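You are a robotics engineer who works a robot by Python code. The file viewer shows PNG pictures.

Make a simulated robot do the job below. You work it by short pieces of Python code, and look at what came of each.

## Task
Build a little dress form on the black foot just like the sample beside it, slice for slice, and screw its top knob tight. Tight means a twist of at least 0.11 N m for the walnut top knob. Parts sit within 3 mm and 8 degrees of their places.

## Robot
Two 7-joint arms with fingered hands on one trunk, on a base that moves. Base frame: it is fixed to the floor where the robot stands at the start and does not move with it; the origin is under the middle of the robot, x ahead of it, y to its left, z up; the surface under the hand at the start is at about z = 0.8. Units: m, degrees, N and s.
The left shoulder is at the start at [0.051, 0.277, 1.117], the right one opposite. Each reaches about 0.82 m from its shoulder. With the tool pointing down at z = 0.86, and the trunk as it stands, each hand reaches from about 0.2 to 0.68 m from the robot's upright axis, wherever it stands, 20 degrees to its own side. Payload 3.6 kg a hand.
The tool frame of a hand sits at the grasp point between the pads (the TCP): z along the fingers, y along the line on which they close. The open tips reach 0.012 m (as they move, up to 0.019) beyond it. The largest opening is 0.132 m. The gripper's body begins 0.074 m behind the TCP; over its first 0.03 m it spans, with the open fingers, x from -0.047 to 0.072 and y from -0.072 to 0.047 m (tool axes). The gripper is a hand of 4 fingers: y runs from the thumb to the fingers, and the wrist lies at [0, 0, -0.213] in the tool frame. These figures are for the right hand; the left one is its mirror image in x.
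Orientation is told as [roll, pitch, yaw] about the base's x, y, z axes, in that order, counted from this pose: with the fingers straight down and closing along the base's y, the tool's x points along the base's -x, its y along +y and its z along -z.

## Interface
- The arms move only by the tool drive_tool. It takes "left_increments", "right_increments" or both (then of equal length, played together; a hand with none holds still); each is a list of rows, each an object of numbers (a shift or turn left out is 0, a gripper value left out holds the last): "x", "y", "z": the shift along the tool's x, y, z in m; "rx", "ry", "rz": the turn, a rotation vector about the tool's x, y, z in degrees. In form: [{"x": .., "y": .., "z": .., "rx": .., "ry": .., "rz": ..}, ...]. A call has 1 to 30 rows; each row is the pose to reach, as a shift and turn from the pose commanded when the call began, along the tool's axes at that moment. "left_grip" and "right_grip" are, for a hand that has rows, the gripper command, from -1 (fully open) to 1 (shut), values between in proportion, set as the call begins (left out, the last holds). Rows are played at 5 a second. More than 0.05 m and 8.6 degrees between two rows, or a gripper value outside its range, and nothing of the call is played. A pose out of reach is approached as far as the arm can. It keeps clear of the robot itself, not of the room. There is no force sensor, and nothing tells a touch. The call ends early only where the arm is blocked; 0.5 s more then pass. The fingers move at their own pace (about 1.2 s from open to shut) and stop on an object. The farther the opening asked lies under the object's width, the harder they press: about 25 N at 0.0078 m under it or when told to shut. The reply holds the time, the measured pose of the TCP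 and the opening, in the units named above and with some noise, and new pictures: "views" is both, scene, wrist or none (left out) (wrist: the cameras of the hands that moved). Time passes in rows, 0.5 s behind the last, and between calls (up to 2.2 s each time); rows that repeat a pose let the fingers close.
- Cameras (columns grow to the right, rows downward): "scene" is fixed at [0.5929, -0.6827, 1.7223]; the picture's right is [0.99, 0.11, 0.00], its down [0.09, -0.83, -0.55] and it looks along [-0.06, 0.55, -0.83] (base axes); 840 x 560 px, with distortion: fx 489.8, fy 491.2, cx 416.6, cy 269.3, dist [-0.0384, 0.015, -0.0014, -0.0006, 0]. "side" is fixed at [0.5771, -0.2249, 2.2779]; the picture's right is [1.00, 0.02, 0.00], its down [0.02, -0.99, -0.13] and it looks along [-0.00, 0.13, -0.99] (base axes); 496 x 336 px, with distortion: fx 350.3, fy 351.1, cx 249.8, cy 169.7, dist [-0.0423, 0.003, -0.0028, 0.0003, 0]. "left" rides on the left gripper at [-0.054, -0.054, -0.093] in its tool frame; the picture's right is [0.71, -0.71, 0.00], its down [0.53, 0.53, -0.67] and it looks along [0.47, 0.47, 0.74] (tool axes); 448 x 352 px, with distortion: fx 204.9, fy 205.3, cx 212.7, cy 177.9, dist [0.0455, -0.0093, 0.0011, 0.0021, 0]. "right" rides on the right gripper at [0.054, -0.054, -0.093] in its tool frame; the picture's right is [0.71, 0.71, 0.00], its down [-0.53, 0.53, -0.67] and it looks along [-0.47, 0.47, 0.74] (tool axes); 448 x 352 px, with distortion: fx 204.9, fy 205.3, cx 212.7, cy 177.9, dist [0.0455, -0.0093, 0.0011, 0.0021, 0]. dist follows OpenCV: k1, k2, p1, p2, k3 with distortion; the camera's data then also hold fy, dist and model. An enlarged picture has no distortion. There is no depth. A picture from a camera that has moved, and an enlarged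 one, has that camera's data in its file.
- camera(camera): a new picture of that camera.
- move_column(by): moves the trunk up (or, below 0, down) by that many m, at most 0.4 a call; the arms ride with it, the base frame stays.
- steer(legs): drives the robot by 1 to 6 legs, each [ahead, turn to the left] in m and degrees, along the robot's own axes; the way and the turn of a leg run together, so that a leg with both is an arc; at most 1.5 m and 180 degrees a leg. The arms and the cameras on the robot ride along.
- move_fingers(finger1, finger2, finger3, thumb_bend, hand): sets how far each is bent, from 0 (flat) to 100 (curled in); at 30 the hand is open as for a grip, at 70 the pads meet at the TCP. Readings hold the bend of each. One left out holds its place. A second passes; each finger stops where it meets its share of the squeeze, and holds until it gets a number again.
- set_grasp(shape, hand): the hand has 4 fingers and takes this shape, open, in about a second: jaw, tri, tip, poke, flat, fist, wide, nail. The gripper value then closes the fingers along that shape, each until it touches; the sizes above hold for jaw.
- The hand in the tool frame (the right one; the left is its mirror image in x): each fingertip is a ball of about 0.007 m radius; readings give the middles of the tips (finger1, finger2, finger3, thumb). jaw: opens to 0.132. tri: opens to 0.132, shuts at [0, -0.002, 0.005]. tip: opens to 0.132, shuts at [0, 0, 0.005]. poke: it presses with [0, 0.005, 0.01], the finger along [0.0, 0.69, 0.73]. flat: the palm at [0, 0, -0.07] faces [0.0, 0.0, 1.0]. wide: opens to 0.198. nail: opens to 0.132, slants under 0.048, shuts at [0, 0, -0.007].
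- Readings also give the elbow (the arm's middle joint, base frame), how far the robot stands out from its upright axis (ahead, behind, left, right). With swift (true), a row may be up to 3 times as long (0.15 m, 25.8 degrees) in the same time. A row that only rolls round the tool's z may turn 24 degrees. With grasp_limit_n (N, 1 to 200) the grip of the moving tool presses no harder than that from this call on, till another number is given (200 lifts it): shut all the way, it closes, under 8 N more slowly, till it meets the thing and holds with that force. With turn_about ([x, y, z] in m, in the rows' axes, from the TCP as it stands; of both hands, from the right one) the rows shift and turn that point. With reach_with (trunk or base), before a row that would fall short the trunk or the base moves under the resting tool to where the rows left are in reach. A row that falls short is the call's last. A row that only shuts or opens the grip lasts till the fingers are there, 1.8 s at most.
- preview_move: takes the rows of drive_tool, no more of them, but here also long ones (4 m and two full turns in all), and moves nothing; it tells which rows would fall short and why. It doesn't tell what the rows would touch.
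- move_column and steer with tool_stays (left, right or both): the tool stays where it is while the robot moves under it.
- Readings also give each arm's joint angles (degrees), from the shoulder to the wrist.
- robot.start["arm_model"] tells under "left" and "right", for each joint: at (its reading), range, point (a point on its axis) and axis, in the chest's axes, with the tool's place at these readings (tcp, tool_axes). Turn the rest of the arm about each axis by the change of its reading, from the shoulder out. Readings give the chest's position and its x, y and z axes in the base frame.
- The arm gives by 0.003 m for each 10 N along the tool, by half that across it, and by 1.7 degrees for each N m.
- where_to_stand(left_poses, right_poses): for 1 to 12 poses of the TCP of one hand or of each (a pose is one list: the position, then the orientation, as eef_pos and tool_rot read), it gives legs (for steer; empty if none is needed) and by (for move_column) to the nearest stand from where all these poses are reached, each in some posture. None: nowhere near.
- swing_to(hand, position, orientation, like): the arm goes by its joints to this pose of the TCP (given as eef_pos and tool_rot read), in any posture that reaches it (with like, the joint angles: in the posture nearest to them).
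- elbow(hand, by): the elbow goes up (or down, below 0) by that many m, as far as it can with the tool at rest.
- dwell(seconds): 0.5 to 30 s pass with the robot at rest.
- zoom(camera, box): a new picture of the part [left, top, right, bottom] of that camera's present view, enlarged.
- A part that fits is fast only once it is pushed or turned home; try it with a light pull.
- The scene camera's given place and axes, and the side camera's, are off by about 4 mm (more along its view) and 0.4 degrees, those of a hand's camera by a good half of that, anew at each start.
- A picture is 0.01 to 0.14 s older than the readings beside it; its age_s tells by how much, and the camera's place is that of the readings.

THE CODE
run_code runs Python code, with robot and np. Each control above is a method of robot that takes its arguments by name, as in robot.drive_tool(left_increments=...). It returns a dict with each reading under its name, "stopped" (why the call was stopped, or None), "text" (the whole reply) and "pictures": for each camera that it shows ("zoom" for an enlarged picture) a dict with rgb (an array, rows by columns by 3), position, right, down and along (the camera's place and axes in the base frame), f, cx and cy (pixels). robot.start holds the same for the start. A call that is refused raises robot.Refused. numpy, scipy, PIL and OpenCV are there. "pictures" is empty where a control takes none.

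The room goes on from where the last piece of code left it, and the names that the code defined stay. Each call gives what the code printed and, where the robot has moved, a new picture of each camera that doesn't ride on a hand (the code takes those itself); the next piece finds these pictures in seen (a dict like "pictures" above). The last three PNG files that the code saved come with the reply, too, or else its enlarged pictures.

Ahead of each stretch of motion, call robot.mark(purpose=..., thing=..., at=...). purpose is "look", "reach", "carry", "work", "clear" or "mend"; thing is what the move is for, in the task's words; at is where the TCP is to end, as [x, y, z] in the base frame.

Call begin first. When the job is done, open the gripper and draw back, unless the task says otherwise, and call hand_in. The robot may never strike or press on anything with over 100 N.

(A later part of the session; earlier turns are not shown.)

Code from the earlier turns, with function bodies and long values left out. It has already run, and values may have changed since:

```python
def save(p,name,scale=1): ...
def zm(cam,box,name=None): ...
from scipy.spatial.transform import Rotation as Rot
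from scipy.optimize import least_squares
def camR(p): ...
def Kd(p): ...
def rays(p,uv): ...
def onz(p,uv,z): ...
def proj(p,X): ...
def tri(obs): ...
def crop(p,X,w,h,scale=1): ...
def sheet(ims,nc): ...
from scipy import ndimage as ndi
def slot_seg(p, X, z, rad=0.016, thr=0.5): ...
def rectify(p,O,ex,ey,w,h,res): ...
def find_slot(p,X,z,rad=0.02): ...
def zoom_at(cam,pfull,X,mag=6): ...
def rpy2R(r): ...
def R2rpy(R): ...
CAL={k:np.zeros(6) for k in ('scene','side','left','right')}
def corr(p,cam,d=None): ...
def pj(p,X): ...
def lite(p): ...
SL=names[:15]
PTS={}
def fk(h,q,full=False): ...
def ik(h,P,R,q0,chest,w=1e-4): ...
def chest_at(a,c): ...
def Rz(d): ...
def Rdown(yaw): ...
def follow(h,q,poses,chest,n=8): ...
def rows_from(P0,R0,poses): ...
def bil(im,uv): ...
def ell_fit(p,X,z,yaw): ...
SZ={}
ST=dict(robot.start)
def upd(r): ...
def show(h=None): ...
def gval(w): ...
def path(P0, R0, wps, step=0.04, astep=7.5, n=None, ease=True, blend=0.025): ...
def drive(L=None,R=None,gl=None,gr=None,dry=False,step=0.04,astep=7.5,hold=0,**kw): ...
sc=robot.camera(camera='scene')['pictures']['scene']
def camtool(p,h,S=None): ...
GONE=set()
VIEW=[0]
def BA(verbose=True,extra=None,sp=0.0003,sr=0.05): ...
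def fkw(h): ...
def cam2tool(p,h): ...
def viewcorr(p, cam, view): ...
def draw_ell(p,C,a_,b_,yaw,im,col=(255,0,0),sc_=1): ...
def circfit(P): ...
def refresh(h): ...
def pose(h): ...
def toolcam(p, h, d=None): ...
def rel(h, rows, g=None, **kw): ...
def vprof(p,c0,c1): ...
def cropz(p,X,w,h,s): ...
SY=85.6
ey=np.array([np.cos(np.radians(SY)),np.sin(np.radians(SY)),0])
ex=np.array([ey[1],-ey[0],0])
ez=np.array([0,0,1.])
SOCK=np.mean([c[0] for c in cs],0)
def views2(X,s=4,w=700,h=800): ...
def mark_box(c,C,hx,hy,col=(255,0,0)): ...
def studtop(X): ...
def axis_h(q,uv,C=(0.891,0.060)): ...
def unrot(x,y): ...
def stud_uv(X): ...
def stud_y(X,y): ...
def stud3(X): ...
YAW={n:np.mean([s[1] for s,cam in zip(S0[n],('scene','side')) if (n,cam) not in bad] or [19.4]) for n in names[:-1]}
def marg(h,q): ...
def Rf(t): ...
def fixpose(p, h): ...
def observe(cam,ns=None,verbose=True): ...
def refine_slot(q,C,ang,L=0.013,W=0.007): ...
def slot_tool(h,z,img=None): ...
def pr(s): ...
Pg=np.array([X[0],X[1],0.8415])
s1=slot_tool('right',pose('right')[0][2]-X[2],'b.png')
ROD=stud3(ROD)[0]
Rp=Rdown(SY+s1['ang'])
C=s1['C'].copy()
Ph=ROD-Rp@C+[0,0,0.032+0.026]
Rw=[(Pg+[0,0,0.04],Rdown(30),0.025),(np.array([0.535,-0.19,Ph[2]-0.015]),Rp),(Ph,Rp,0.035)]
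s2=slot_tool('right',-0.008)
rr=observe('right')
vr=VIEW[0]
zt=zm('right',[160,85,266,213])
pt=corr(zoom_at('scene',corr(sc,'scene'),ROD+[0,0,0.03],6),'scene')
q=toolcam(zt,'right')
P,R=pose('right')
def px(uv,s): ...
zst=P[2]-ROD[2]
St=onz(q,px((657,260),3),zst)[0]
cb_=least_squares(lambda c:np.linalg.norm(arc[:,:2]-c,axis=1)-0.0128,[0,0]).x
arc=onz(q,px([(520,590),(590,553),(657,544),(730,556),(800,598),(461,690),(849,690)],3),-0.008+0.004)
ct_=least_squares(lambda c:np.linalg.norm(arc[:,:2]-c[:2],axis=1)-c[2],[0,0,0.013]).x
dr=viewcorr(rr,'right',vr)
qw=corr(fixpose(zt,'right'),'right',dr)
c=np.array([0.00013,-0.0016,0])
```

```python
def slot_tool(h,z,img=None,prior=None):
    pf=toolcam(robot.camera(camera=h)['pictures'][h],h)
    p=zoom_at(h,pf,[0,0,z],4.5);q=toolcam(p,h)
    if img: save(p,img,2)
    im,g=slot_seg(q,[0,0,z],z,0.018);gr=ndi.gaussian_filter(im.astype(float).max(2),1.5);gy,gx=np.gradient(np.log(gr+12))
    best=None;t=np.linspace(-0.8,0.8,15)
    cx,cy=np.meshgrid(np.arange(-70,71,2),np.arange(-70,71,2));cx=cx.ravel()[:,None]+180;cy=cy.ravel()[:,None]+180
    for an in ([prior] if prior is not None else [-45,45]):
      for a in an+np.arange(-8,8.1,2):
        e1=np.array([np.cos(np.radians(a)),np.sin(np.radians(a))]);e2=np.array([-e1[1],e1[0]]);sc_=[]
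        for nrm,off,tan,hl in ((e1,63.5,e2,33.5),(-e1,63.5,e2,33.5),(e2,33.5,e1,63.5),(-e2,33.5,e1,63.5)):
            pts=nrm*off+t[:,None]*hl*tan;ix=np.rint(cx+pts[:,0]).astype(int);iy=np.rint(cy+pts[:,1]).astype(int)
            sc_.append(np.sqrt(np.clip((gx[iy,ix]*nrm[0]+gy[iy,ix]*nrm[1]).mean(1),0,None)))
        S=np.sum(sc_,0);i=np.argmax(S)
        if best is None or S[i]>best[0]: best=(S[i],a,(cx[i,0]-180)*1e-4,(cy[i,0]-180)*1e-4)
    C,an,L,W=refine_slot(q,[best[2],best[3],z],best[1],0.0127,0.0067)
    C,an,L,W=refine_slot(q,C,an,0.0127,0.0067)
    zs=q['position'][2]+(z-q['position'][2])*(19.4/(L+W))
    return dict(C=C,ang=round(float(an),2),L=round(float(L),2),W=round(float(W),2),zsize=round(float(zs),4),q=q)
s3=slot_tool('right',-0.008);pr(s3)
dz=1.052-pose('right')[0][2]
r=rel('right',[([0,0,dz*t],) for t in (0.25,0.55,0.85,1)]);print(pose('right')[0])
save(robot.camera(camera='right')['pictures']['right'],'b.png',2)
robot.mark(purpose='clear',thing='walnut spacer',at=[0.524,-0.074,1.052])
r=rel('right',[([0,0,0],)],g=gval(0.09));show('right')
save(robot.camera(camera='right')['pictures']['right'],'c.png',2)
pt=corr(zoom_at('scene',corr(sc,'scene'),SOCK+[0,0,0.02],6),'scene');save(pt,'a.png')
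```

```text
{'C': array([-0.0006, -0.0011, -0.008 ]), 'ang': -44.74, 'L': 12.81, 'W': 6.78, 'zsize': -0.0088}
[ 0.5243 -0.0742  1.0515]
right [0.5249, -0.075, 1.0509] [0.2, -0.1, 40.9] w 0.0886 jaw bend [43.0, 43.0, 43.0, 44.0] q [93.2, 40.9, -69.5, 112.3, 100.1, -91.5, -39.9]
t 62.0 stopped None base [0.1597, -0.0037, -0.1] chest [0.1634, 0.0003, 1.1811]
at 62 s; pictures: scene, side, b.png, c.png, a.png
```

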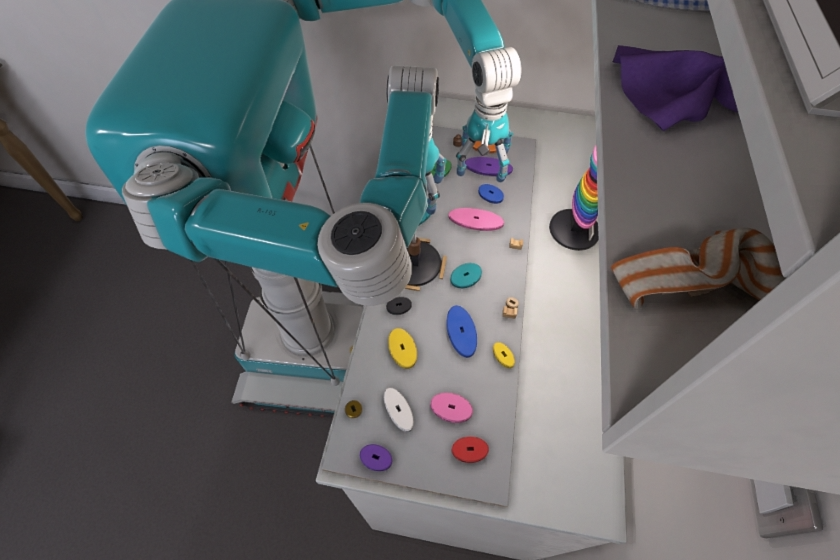

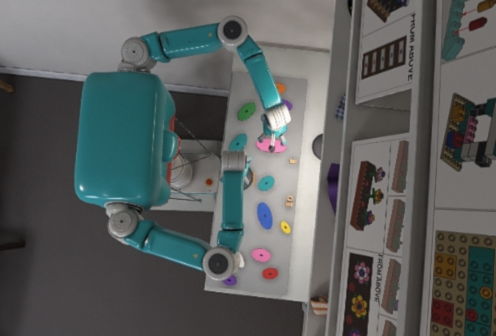

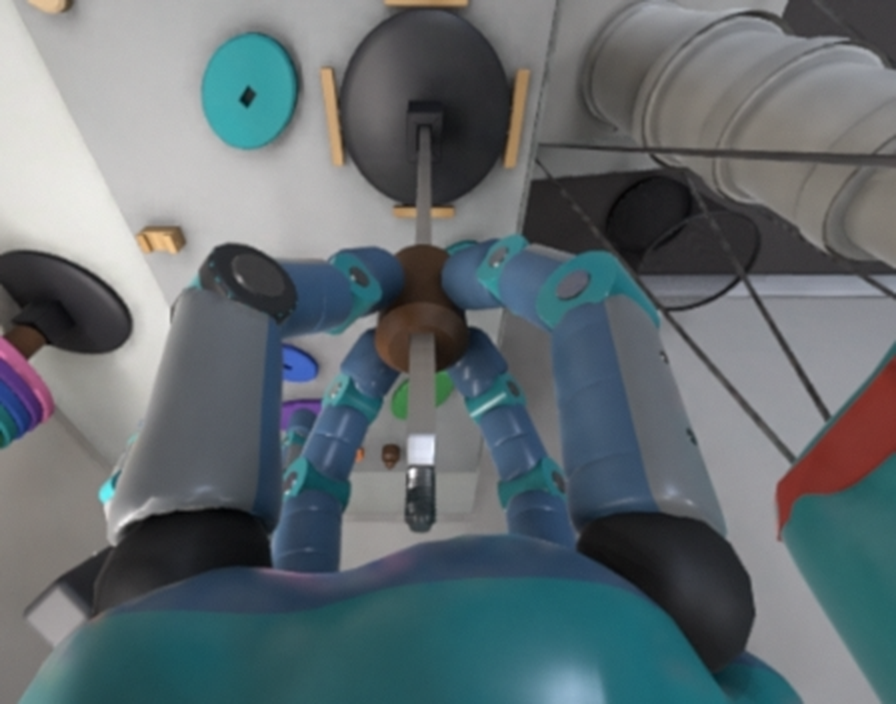

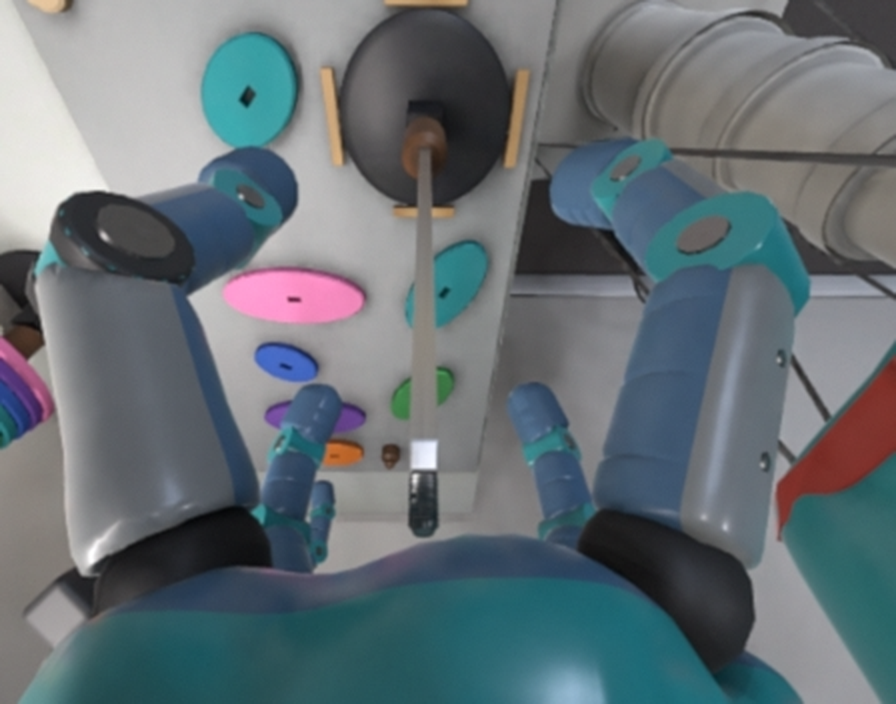

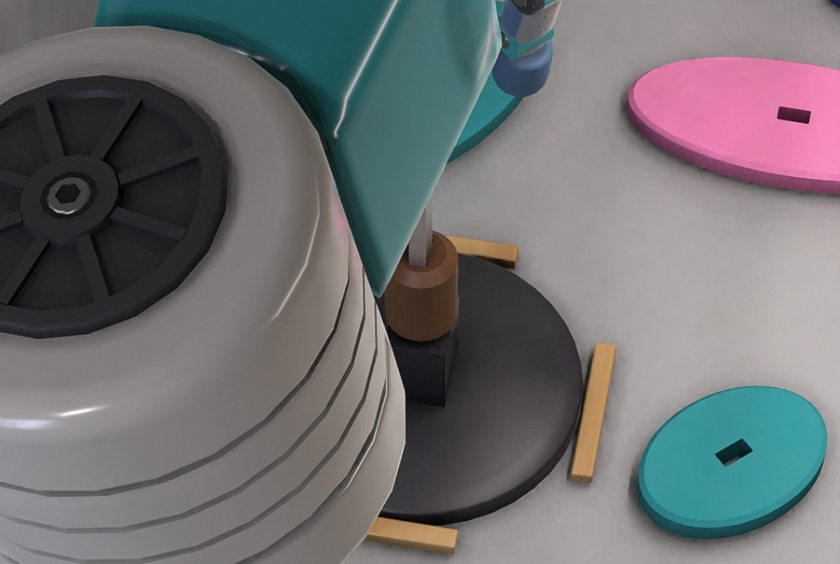

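```python
AB={n:((SZ[n][1]-1.2)/2000,(SZ[n][2]-1.2)/2000) for n in SL};AB['black']=(0.027,0.0185);AB['beech']=(0.013,0.013);AB['brass']=(0.016,0.016)
YAW.update(pinkL=-5.8,purpleL=-5.0,blueL=-72.8,tealL=52.9,green=46.6,yellowL=-63.4,orange=-3.5,red=7.5,black=19.4,purpleS=-13.9,blueS=-33.6,tealS=39.4,pinkS=-10.9,white=-55.5,yellowS=-54.3,beech=-29.0,brass=-58.4)
def outline(n):
    t=np.linspace(0,2*np.pi,360);a,b=AB[n];return PTS[n][:2]+(Rz(YAW[n])[:2,:2]@np.array([a*np.cos(t),b*np.sin(t)])).T
def rectpts(c,hx,hy):
    t=np.linspace(-1,1,30);return np.vstack([np.array(c)+(sx*hx*ex[:2])+t[:,None]*hy*ey[:2] for sx in(1,-1)]+[np.array(c)+(sy*hy*ey[:2])+t[:,None]*hx*ex[:2] for sy in(1,-1)])
FIX={'rest1':rectpts((0.7526,-0.0045),0.014,0.0078),'rest2':rectpts((0.739,-0.1815),0.014,0.0078),'knob':np.array([0.597,0.322])+0.013*np.c_[np.cos(np.arange(0,6.3,.2)),np.sin(np.arange(0,6.3,.2))]}
for k,(dx,dy,hx,hy) in dict(b1=(0.0645,0,0.004,0.028),b2=(-0.0645,0,0.004,0.028),b3=(0,0.0645,0.025,0.004),b4=(0,-0.0645,0.025,0.004)).items(): FIX[k]=rectpts((SOCK+dx*ex+dy*ey)[:2],hx,hy)
def preopen(n,yaw,gap=0.0135):
    O=outline(n);dirs=[Rz(yaw+90*k)[:2,0] for k in range(4)]
    for r in np.arange(0.08,0.012,-0.0005):
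        if min(np.linalg.norm(O-(PTS[n][:2]+r*d),axis=1).min() for d in dirs)<gap: break
    oth={m:outline(m) for m in AB if m!=n and m not in GONE};oth.update(FIX)
    cl=min((np.linalg.norm(O2-(PTS[n][:2]+(r+0.003)*d),axis=1).min(),m) for m,O2 in oth.items() for d in dirs)
    return round(2*(r-0.007),4),cl
PY=SY-45
PICKYAW={'pinkL':-50.8,'purpleL':-50.0,'blueL':62.2,'tealL':7.9,'green':1.6,'yellowL':71.6,'orange':-48.5,'red':-37.5,'black':-25.6,'purpleS':-58.9,'blueS':101.4,'tealS':-5.6,'pinkS':-55.9,'white':79.5,'yellowS':80.7}
for n,y in PICKYAW.items(): print(n,round((y+45-YAW[n])%180,1),preopen(n,y))
ZG=0.8213
n='pinkL';X=PTS[n];Pg=np.array([X[0],X[1],ZG]);Rg=Rdown(PICKYAW[n])
P,R=pose('right')
Rw=[(P-0.08*ey+[0,0,0.012],R,0.03),(np.array([0.62,-0.245,0.93]),Rdown(62.2))]
Lw=[(Pg+[0,0,0.035],Rg),(Pg,Rg,0.015)]
drive(Lw,Rw,dry=True)
robot.mark(purpose='reach',thing='large pink slice',at=list(map(float,Pg)))
r=drive(Lw,Rw,gl=gval(preopen(n,PICKYAW[n])[0]),gr=gval(preopen('blueL',62.2)[0]));show();print(pose('left')[0],ST['left_fingertips'])
s0=slot_tool('left',pose('left')[0][2]-X[2]);pr(s0)
save(robot.camera(camera='left')['pictures']['left'],'b.png',2)
print(stud3(ROD))
```

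```text
pinkL 0.0 (np.float64(0.093), (np.float64(0.021238001535958045), 'blueS'))
purpleL 0.0 (np.float64(0.092), (np.float64(0.014891061608054803), 'orange'))
blueL 0.0 (np.float64(0.087), (np.float64(0.01804269656056317), 'yellowS'))
tealL 0.0 (np.float64(0.085), (np.float64(0.018428899841021952), 'b3'))
green 0.0 (np.float64(0.082), (np.float64(0.03442690909604847), 'purpleL'))
yellowL 0.0 (np.float64(0.077), (np.float64(0.04045522547578674), 'black'))
orange 0.0 (np.float64(0.073), (np.float64(0.014991335231700018), 'purpleL'))
red 0.0 (np.float64(0.065), (np.float64(0.020445632237995254), 'pinkS'))
black 0.0 (np.float64(0.057), (np.float64(0.010669039649453859), 'b4'))
purpleS 0.0 (np.float64(0.062), (np.float64(0.033774770462191225), 'white'))
blueS 0.0 (np.float64(0.069), (np.float64(0.019417383005115293), 'purpleL'))
tealS 0.0 (np.float64(0.074), (np.float64(0.0033997985679519852), 'b1'))
pinkS 0.0 (np.float64(0.076), (np.float64(0.012694756481537712), 'red'))
white 0.0 (np.float64(0.065), (np.float64(0.02496428640686754), 'pinkS'))
yellowS 0.0 (np.float64(0.054), (np.float64(0.01923805031889572), 'blueL'))
9 rows: ['every row is in reach']
left [0.6563, 0.0638, 0.8222] [0.2, -0.1, -51.0] w 0.0918 jaw bend [42.0, 42.0, 42.0, 43.0] q [80.3, 21.9, -90.9, 69.2, -92.1, 69.0, -77.3]
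right [0.6222, -0.2456, 0.9313] [0.1, 0.1, 62.1] w 0.0887 jaw bend [43.0, 43.0, 43.0, 43.0] q [74.5, 58.7, -74.9, 102.1, 87.7, -81.8, -93.6]
t 64.3 stopped None base [0.1597, -0.0037, -0.1] chest [0.1633, 0.0003, 1.1808]
[0.6577 0.0632 0.8223] [[-0.0531, 0.0001, 0.006], [-0.0003, 0.053, 0.006], [0.0532, 0.0002, 0.0068], [-0.0003, -0.0519, 0.006]]
{'C': array([-0.0005,  0.0007,  0.0018]), 'ang': -44.72, 'L': 12.82, 'W': 6.77, 'zsize': 0.0008}
(array([ 0.5254, -0.074 ,  1.1087]), 0.98, 0.88, array([0., 0.]))
at 64 s; pictures: scene, side, b.png
```

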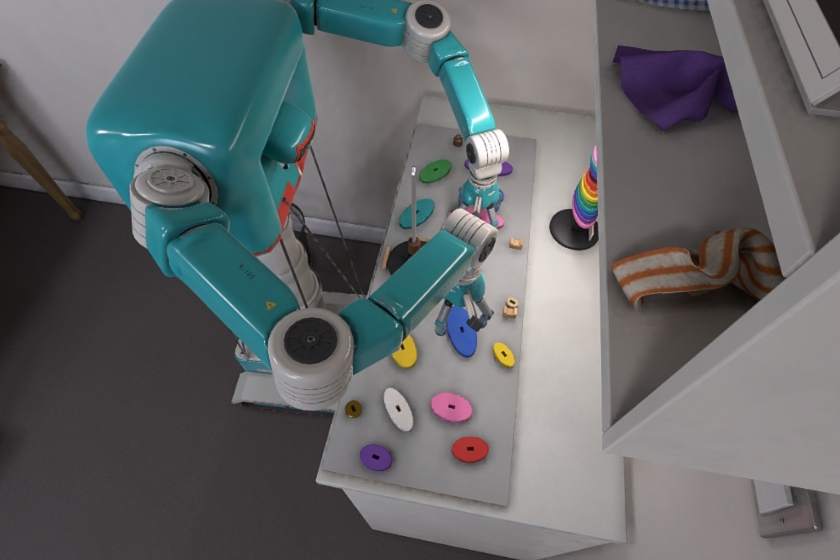

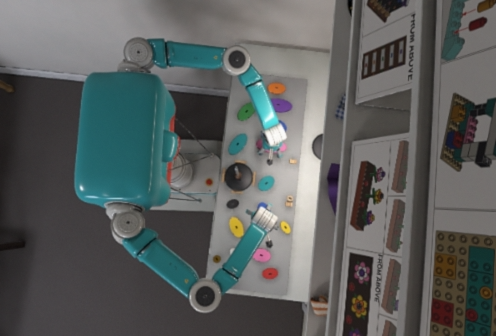

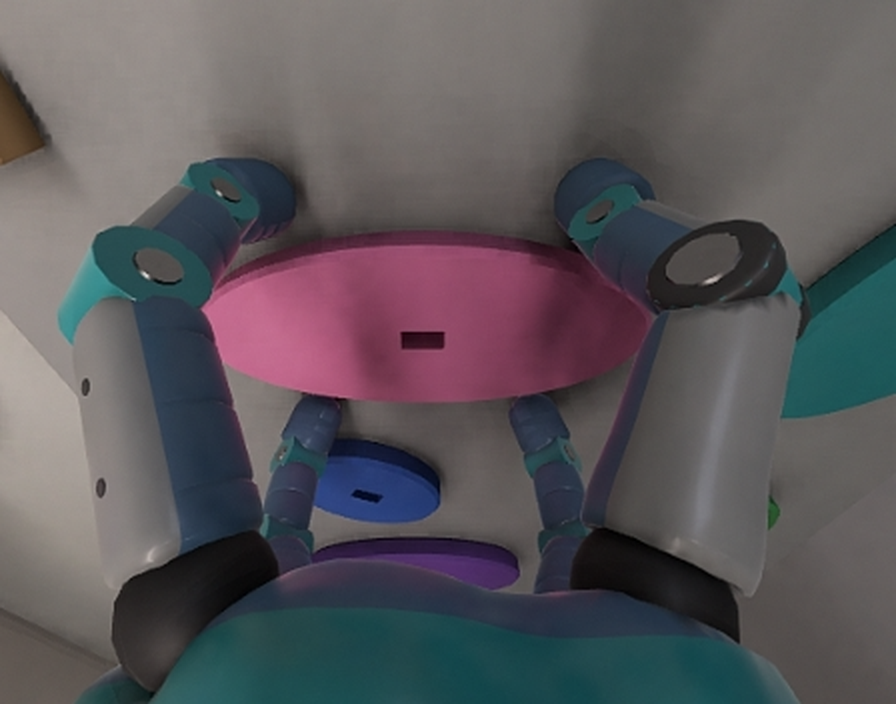

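```python
LOG={}
def grab(h,n,lim=10):
    r=rel(h,[([0,0,0],)],g=1,grasp_limit_n=lim)
    P,R=pose(h);z=P[2]-PTS[n][2];s=slot_tool(h,z);print(n,'tips',np.round(ST[h+'_fingertips'],4).tolist(),'z',P[2].round(4));pr(s);GONE.add(n);LOG[n]=[s];return s
def place_yaw(s,near=PY):
    y=SY+s['ang'];return y+180*round((near-y)/180)
def carry(h,n,s,label,thick=0.012,via=None,dry=False,gap=0.006,other=None,go=None):
    P,R=pose(h);Rp=Rdown(place_yaw(s));C=s['C'].copy();zb=C[2]+thick;C[2]=0
    Ph=ROD-Rp@C+[0,0,zb+gap];zc=max(Ph[2],ROD[2]+0.018)+0.016
    d=(P-Ph)[:2];L=np.linalg.norm(d);d/=L
    V=np.r_[Ph[:2]+d*min(0.105,L),zc-0.012] if via is None else np.array(via)
    rv=Rot.from_matrix(Rp@R.T).as_rotvec()
    w=[(P+[0,0,0.03],R,0.02),(V,Rot.from_rotvec(rv*0.85).as_matrix()@R),(np.r_[Ph[:2]+d*0.025,zc],Rp),(Ph,Rp,0.018)]
    kw={'L' if h=='left' else 'R':w}
    if other is not None:
        kw['R' if h=='left' else 'L']=other
        if go is not None and not dry: kw['gr' if h=='left' else 'gl']=go
    if dry: return drive(dry=True,**kw)
    robot.mark(purpose='carry',thing=label,at=[float(Ph[0]),float(Ph[1]),1.052])
    drive(**kw);show(h);print('hover error mm',((pose(h)[0]-Ph)*1000).round(1))
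s=grab('left','pinkL')
save(robot.camera(camera='left')['pictures']['left'],'a.png',2)
carry('left','pinkL',s,'large pink slice',dry=True)
```

```text
pinkL tips [[-0.0433, 0.0002, 0.005], [0.0004, 0.0414, 0.0057], [0.0423, -0.0001, 0.0053], [-0.0001, -0.0421, 0.005]] z 0.8223
{'C': array([-0.0005,  0.0001,  0.0018]), 'ang': -44.5, 'L': 12.84, 'W': 6.76, 'zsize': 0.0009}
17 rows: ['every row is in reach']
at 66 s; pictures: scene, side, a.png
```

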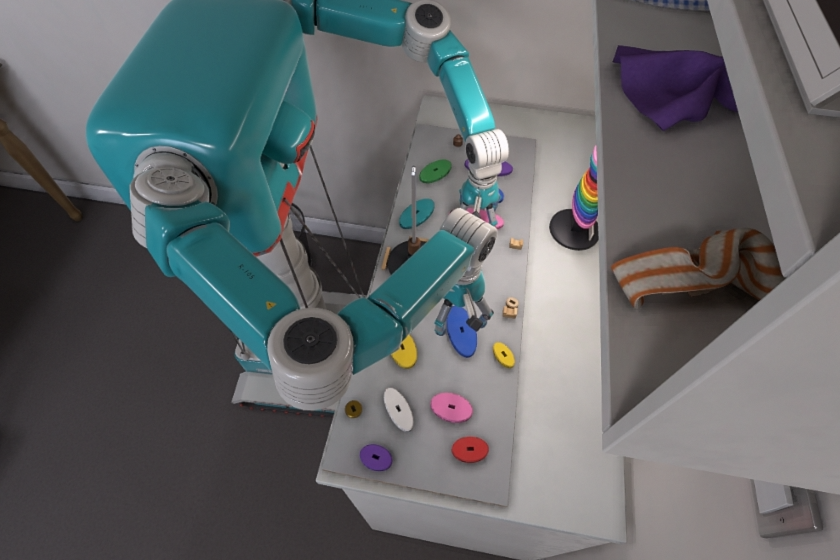

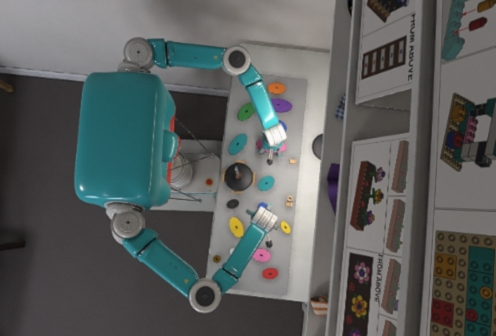

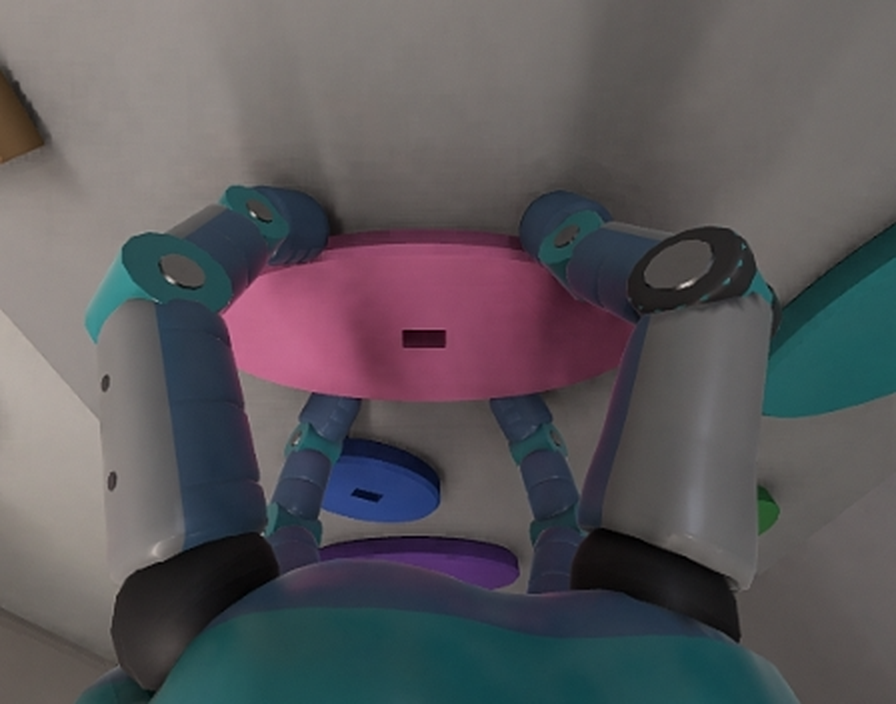

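```python
robot.mark(purpose='carry',thing='large pink slice',at=[0.5254,-0.074,1.052])
r=rel('left',[([0,0,0.008],),([0,0,0.022],),([0,0,0.035],)]);print(ST['left_fingertips'])
s1=slot_tool('left',0.0018,'a.png');pr(s1)
```

```text
[[-0.0433, 0.0002, 0.005], [-0.0005, 0.0409, 0.0049], [0.0405, 0.0008, 0.0054], [-0.0001, -0.0421, 0.005]]
{'C': array([-0.0004,  0.0001,  0.0018]), 'ang': -44.68, 'L': 12.87, 'W': 6.78, 'zsize': 0.0006}
at 67 s; pictures: scene, side, a.png
```

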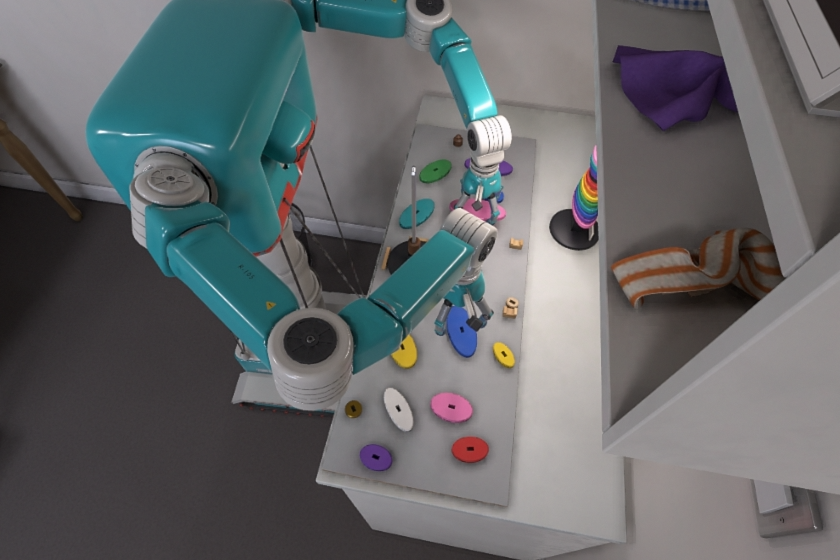

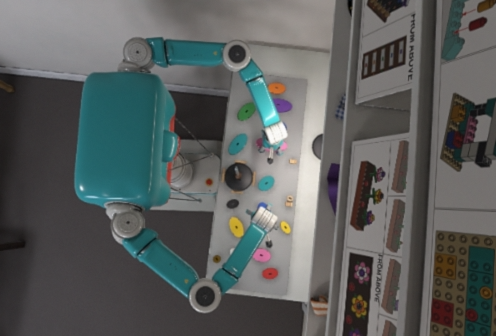

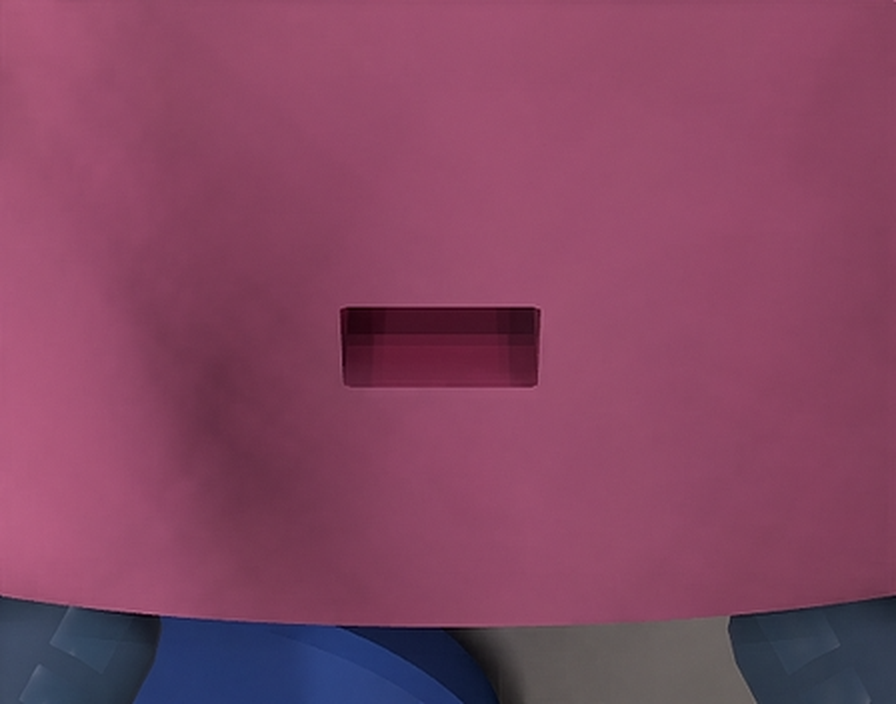

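```python
carry('left','pinkL',s1,'large pink slice')
s2=slot_tool('left',0.0018);pr(s2)
P,R=pose('left');Sw=P+R@s2['C'];print('slot by readings',Sw,(Sw-ROD)*1000)
l=observe('left');dl=viewcorr(l,'left',VIEW[0]);print('view corr',(dl-CAL['left'])*1000)
pt=corr(zoom_at('scene',corr(sc,'scene'),ROD+[0,0,0.015],6),'scene')
ss=find_slot(pt,Sw,Sw[2]);print(ss)
if ss is not None: print(refine_slot(pt,ss[0],ss[1],0.0127,0.0067))
save(pt,'a.png',1.5);save(l,'b.png',2)
```

```text
left [0.5267, -0.0757, 1.1289] [0.2, 0.0, 41.2] w 0.0712 jaw bend [48.0, 49.0, 49.0, 48.0] q [117.6, 18.8, -78.8, 81.0, -63.5, 87.6, 36.9]
t 70.8 stopped None base [0.1597, -0.0037, -0.1] chest [0.1634, 0.0003, 1.1804]
hover error mm [ 1.3 -1.7 -0.1]
{'C': array([-0.0005,  0.0002,  0.0018]), 'ang': -44.72, 'L': 12.88, 'W': 6.84, 'zsize': 0.0003}
slot by readings [ 0.5268 -0.0756  1.1266] [ 1.3562 -1.5952 17.9216]
left [('tealL', [0.6, -1.1]), ('green', [0.3, -0.9]), ('yellowL', [1.4, -1.5]), ('black', [1.2, -1.4]), ('white', [1.7, -1.7]), ('brass', [1.7, -1.7])]
view corr [-0.6914 -0.0405  0.6511  1.7007  1.9929 -1.3278]
(array([ 0.527 , -0.0741,  1.1266]), 86.42366790771484, 12.999635314941406, 6.917752075195312)
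(array([ 0.527 , -0.0739,  1.1266]), np.float64(85.91484024441932), np.float64(12.16056940621794), np.float64(6.744005403829473))
at 71 s; pictures: scene, side, a.png, b.png
```

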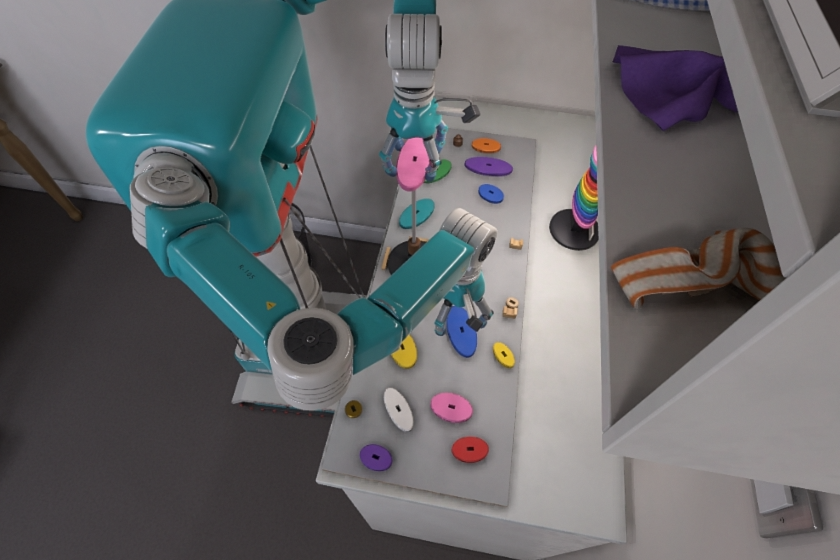

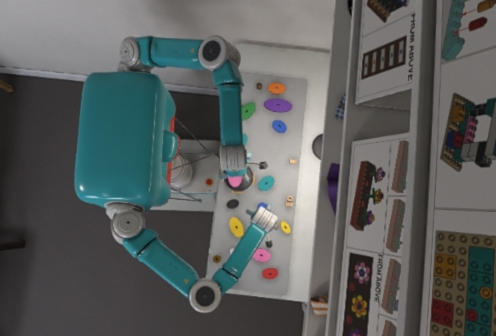

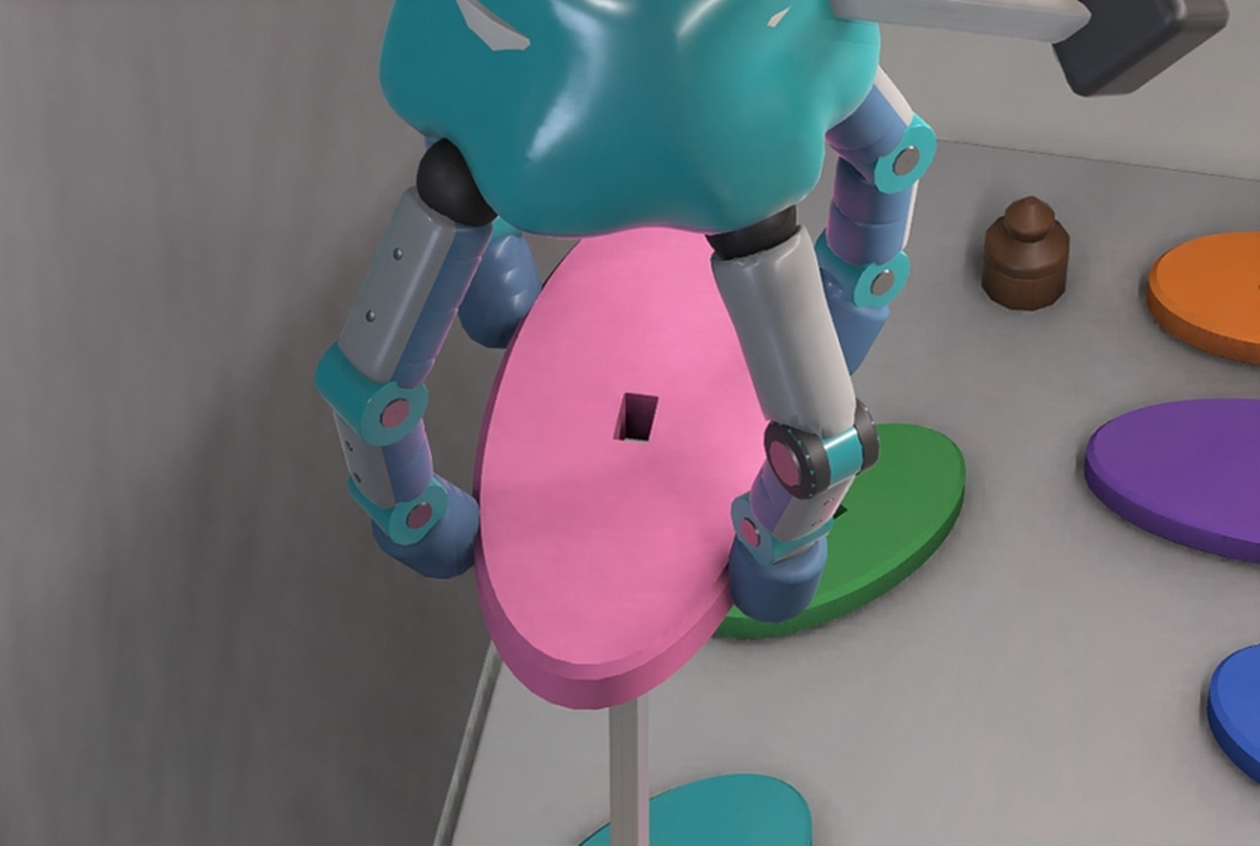

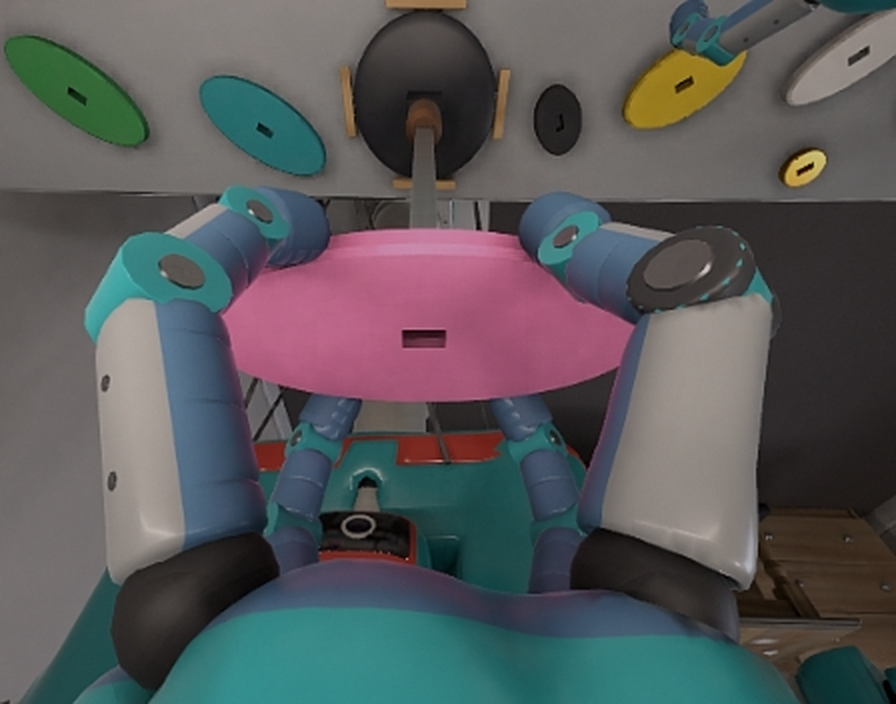

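```python
def shaft_offset(h,zs=(1.03,1.05)):
    # sideways place of the rod's shaft in the hand camera, in tool axes
    P,R=pose(h);Xt=R.T@(np.array([ROD[0],ROD[1],np.mean(zs)])-P)
    pf=toolcam(robot.camera(camera=h)['pictures'][h],h);q=toolcam(zoom_at(h,pf,Xt,6),h)
    rad=np.r_[q['position'][:2],0];rad/=np.linalg.norm(rad);lat=np.array([-rad[1],rad[0],0]);up=R.T@ez
    hw=0.006 if abs((R@lat)@ey)>0.7 else 0.003;hd=0.009-hw
    im=rectify(q,Xt+rad*hd,lat,up,401,int((zs[1]-zs[0])/0.00005),0.00005).astype(float)
    g=np.abs(np.gradient(ndi.gaussian_filter1d(np.median(im,0),1.5,axis=0),axis=0)).sum(1);k=int(hw/0.00005)
    c=np.arange(200-60,200+61);S=np.sqrt(ndi.maximum_filter1d(g,3)[c-k])+np.sqrt(ndi.maximum_filter1d(g,3)[c+k]);i=c[np.argmax(ndi.gaussian_filter1d(S,1))]
    return (R@lat)*(i-200)*0.00005,im.astype(np.uint8)
def slot_world(h,s,view):
    d=viewcorr(None,h,view);pf=fixpose(robot.camera(camera=h)['pictures'][h],h);qc=corr(pf,h,d);qt=toolcam(pf,h)
    Y=camR(qt)@(s['C']-qt['position']);return qc['position']+camR(qc).T@Y
print('by landmarks',(slot_world('left',s2,VIEW[0])-ROD)*1000)
o,im=shaft_offset('left',(1.0,1.035));print('shaft vs readings',o*1000);save(im,'a.png')
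```

```text
by landmarks [ 0.8583 -0.6349 17.5416]
shaft vs readings [-0.0747 -1.0975 -0.0011]
at 71 s; pictures: a.png
```

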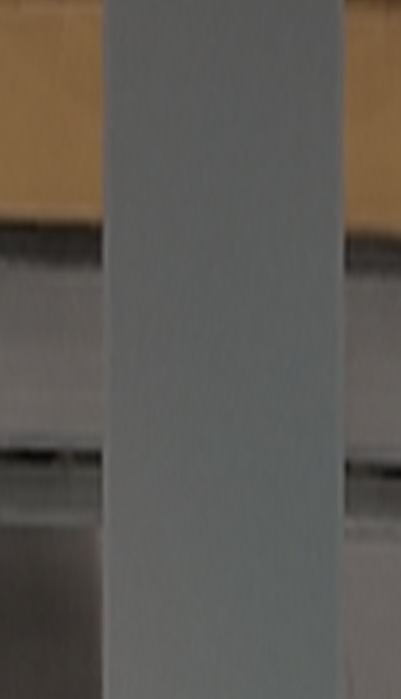

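```python
def engage(h,c,dz):
    c=np.r_[c[:2],0]
    rel(h,[(c+[0,0,-0.001],),(c+[0,0,-0.005],),(c+[0,0,-0.010],),(c+[0,0,(-0.010+dz)/2],),(c+[0,0,dz],)])
engage('left',np.array([-0.00165,0.0006]),-0.022);show('left')
s3=slot_tool('left',0.0018,'a.png',prior=s2['ang']);pr(s3)
pt=corr(zoom_at('scene',corr(sc,'scene'),ROD,6),'scene');save(pt,'b.png',1.5)
```

```text
left [0.5244, -0.0753, 1.1056] [0.2, 0.0, 41.2] w 0.0712 jaw bend [48.0, 49.0, 49.0, 48.0] q [116.0, 18.5, -80.0, 83.2, -65.0, 85.3, 38.3]
t 72.2 stopped None base [0.1597, -0.0037, -0.1] chest [0.1634, 0.0003, 1.1804]
{'C': array([-0.0005,  0.0002,  0.0018]), 'ang': -44.74, 'L': 12.87, 'W': 6.84, 'zsize': 0.0003}
at 72 s; pictures: scene, side, a.png, b.png
```

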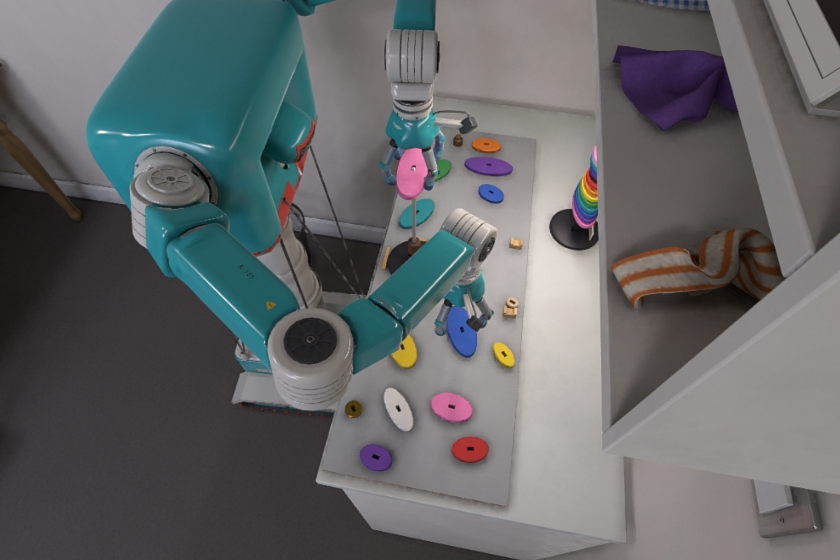

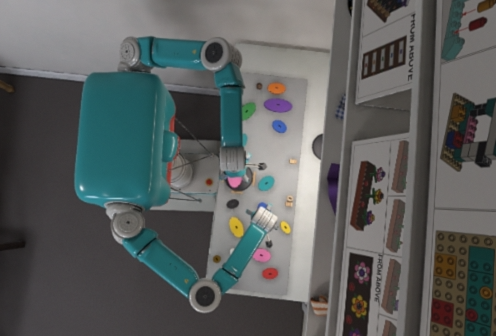

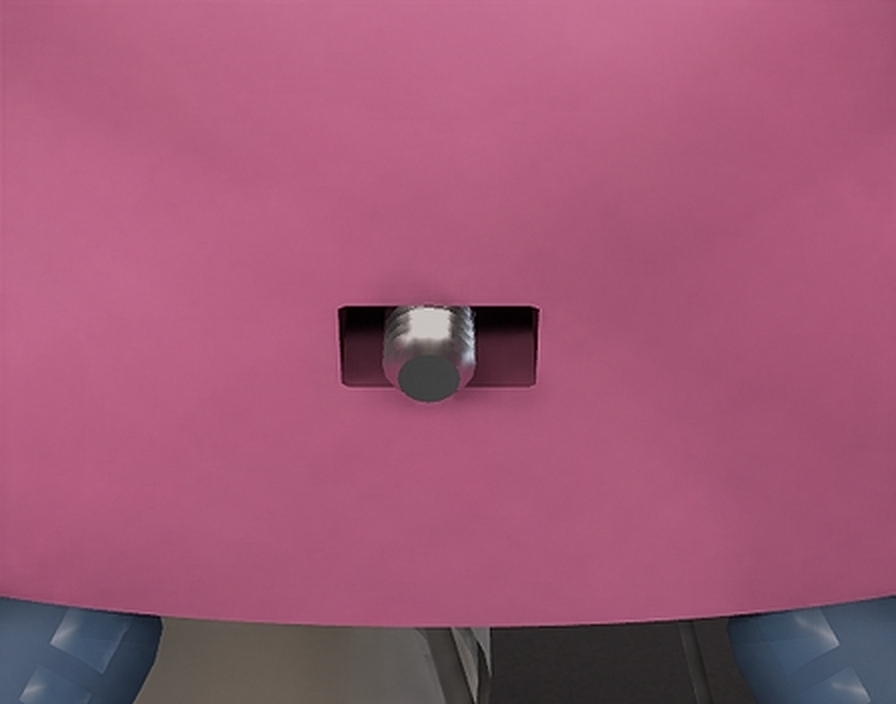

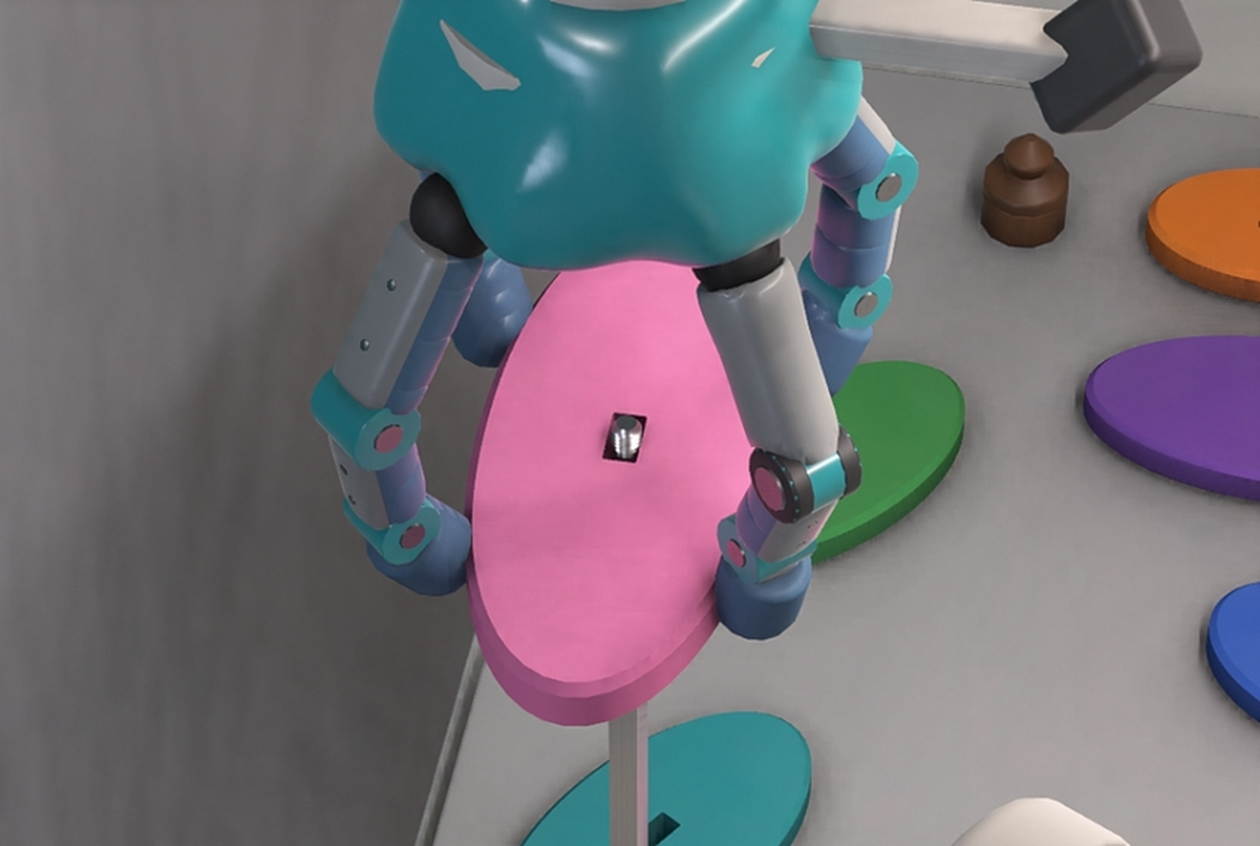

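```python
def lower(h,zt=1.051,c=(0,0)):
    dz=zt-pose(h)[0][2];c=np.r_[c[:2],0]
    ts=(0.15,0.4,0.75,1) if dz<-0.03 else (0.35,0.75,1)
    rel(h,[(c+[0,0,dz*t],) for t in ts])
def release(h,label,w):
    P=pose(h)[0];robot.mark(purpose='clear',thing=label,at=list(map(float,P)))
    rel(h,[([0,0,0],)],g=gval(w))
lower('left',c=0.0006*ey);print(pose('left')[0]);pr(slot_tool('left',0.0018,prior=s2['ang']))
release('left','large pink slice',0.096);show('left')
save(robot.camera(camera='left')['pictures']['left'],'b.png',2)
pt=corr(zoom_at('scene',corr(sc,'scene'),SOCK+[0,0,0.06],5),'scene');save(pt,'a.png')
```

```text
[ 0.5237 -0.0746  1.0511]
{'C': array([-0.001 ,  0.0002,  0.0018]), 'ang': -45.92, 'L': 13.69, 'W': 6.33, 'zsize': -0.0011}
left [0.5241, -0.074, 1.051] [0.1, 0.0, 41.2] w 0.0944 jaw bend [41.0, 41.0, 41.0, 42.0] q [111.6, 17.0, -83.6, 86.2, -69.4, 80.0, 40.3]
t 74.8 stopped None base [0.1597, -0.0037, -0.1] chest [0.1634, 0.0003, 1.1804]
at 75 s; pictures: scene, side, b.png, a.png
```

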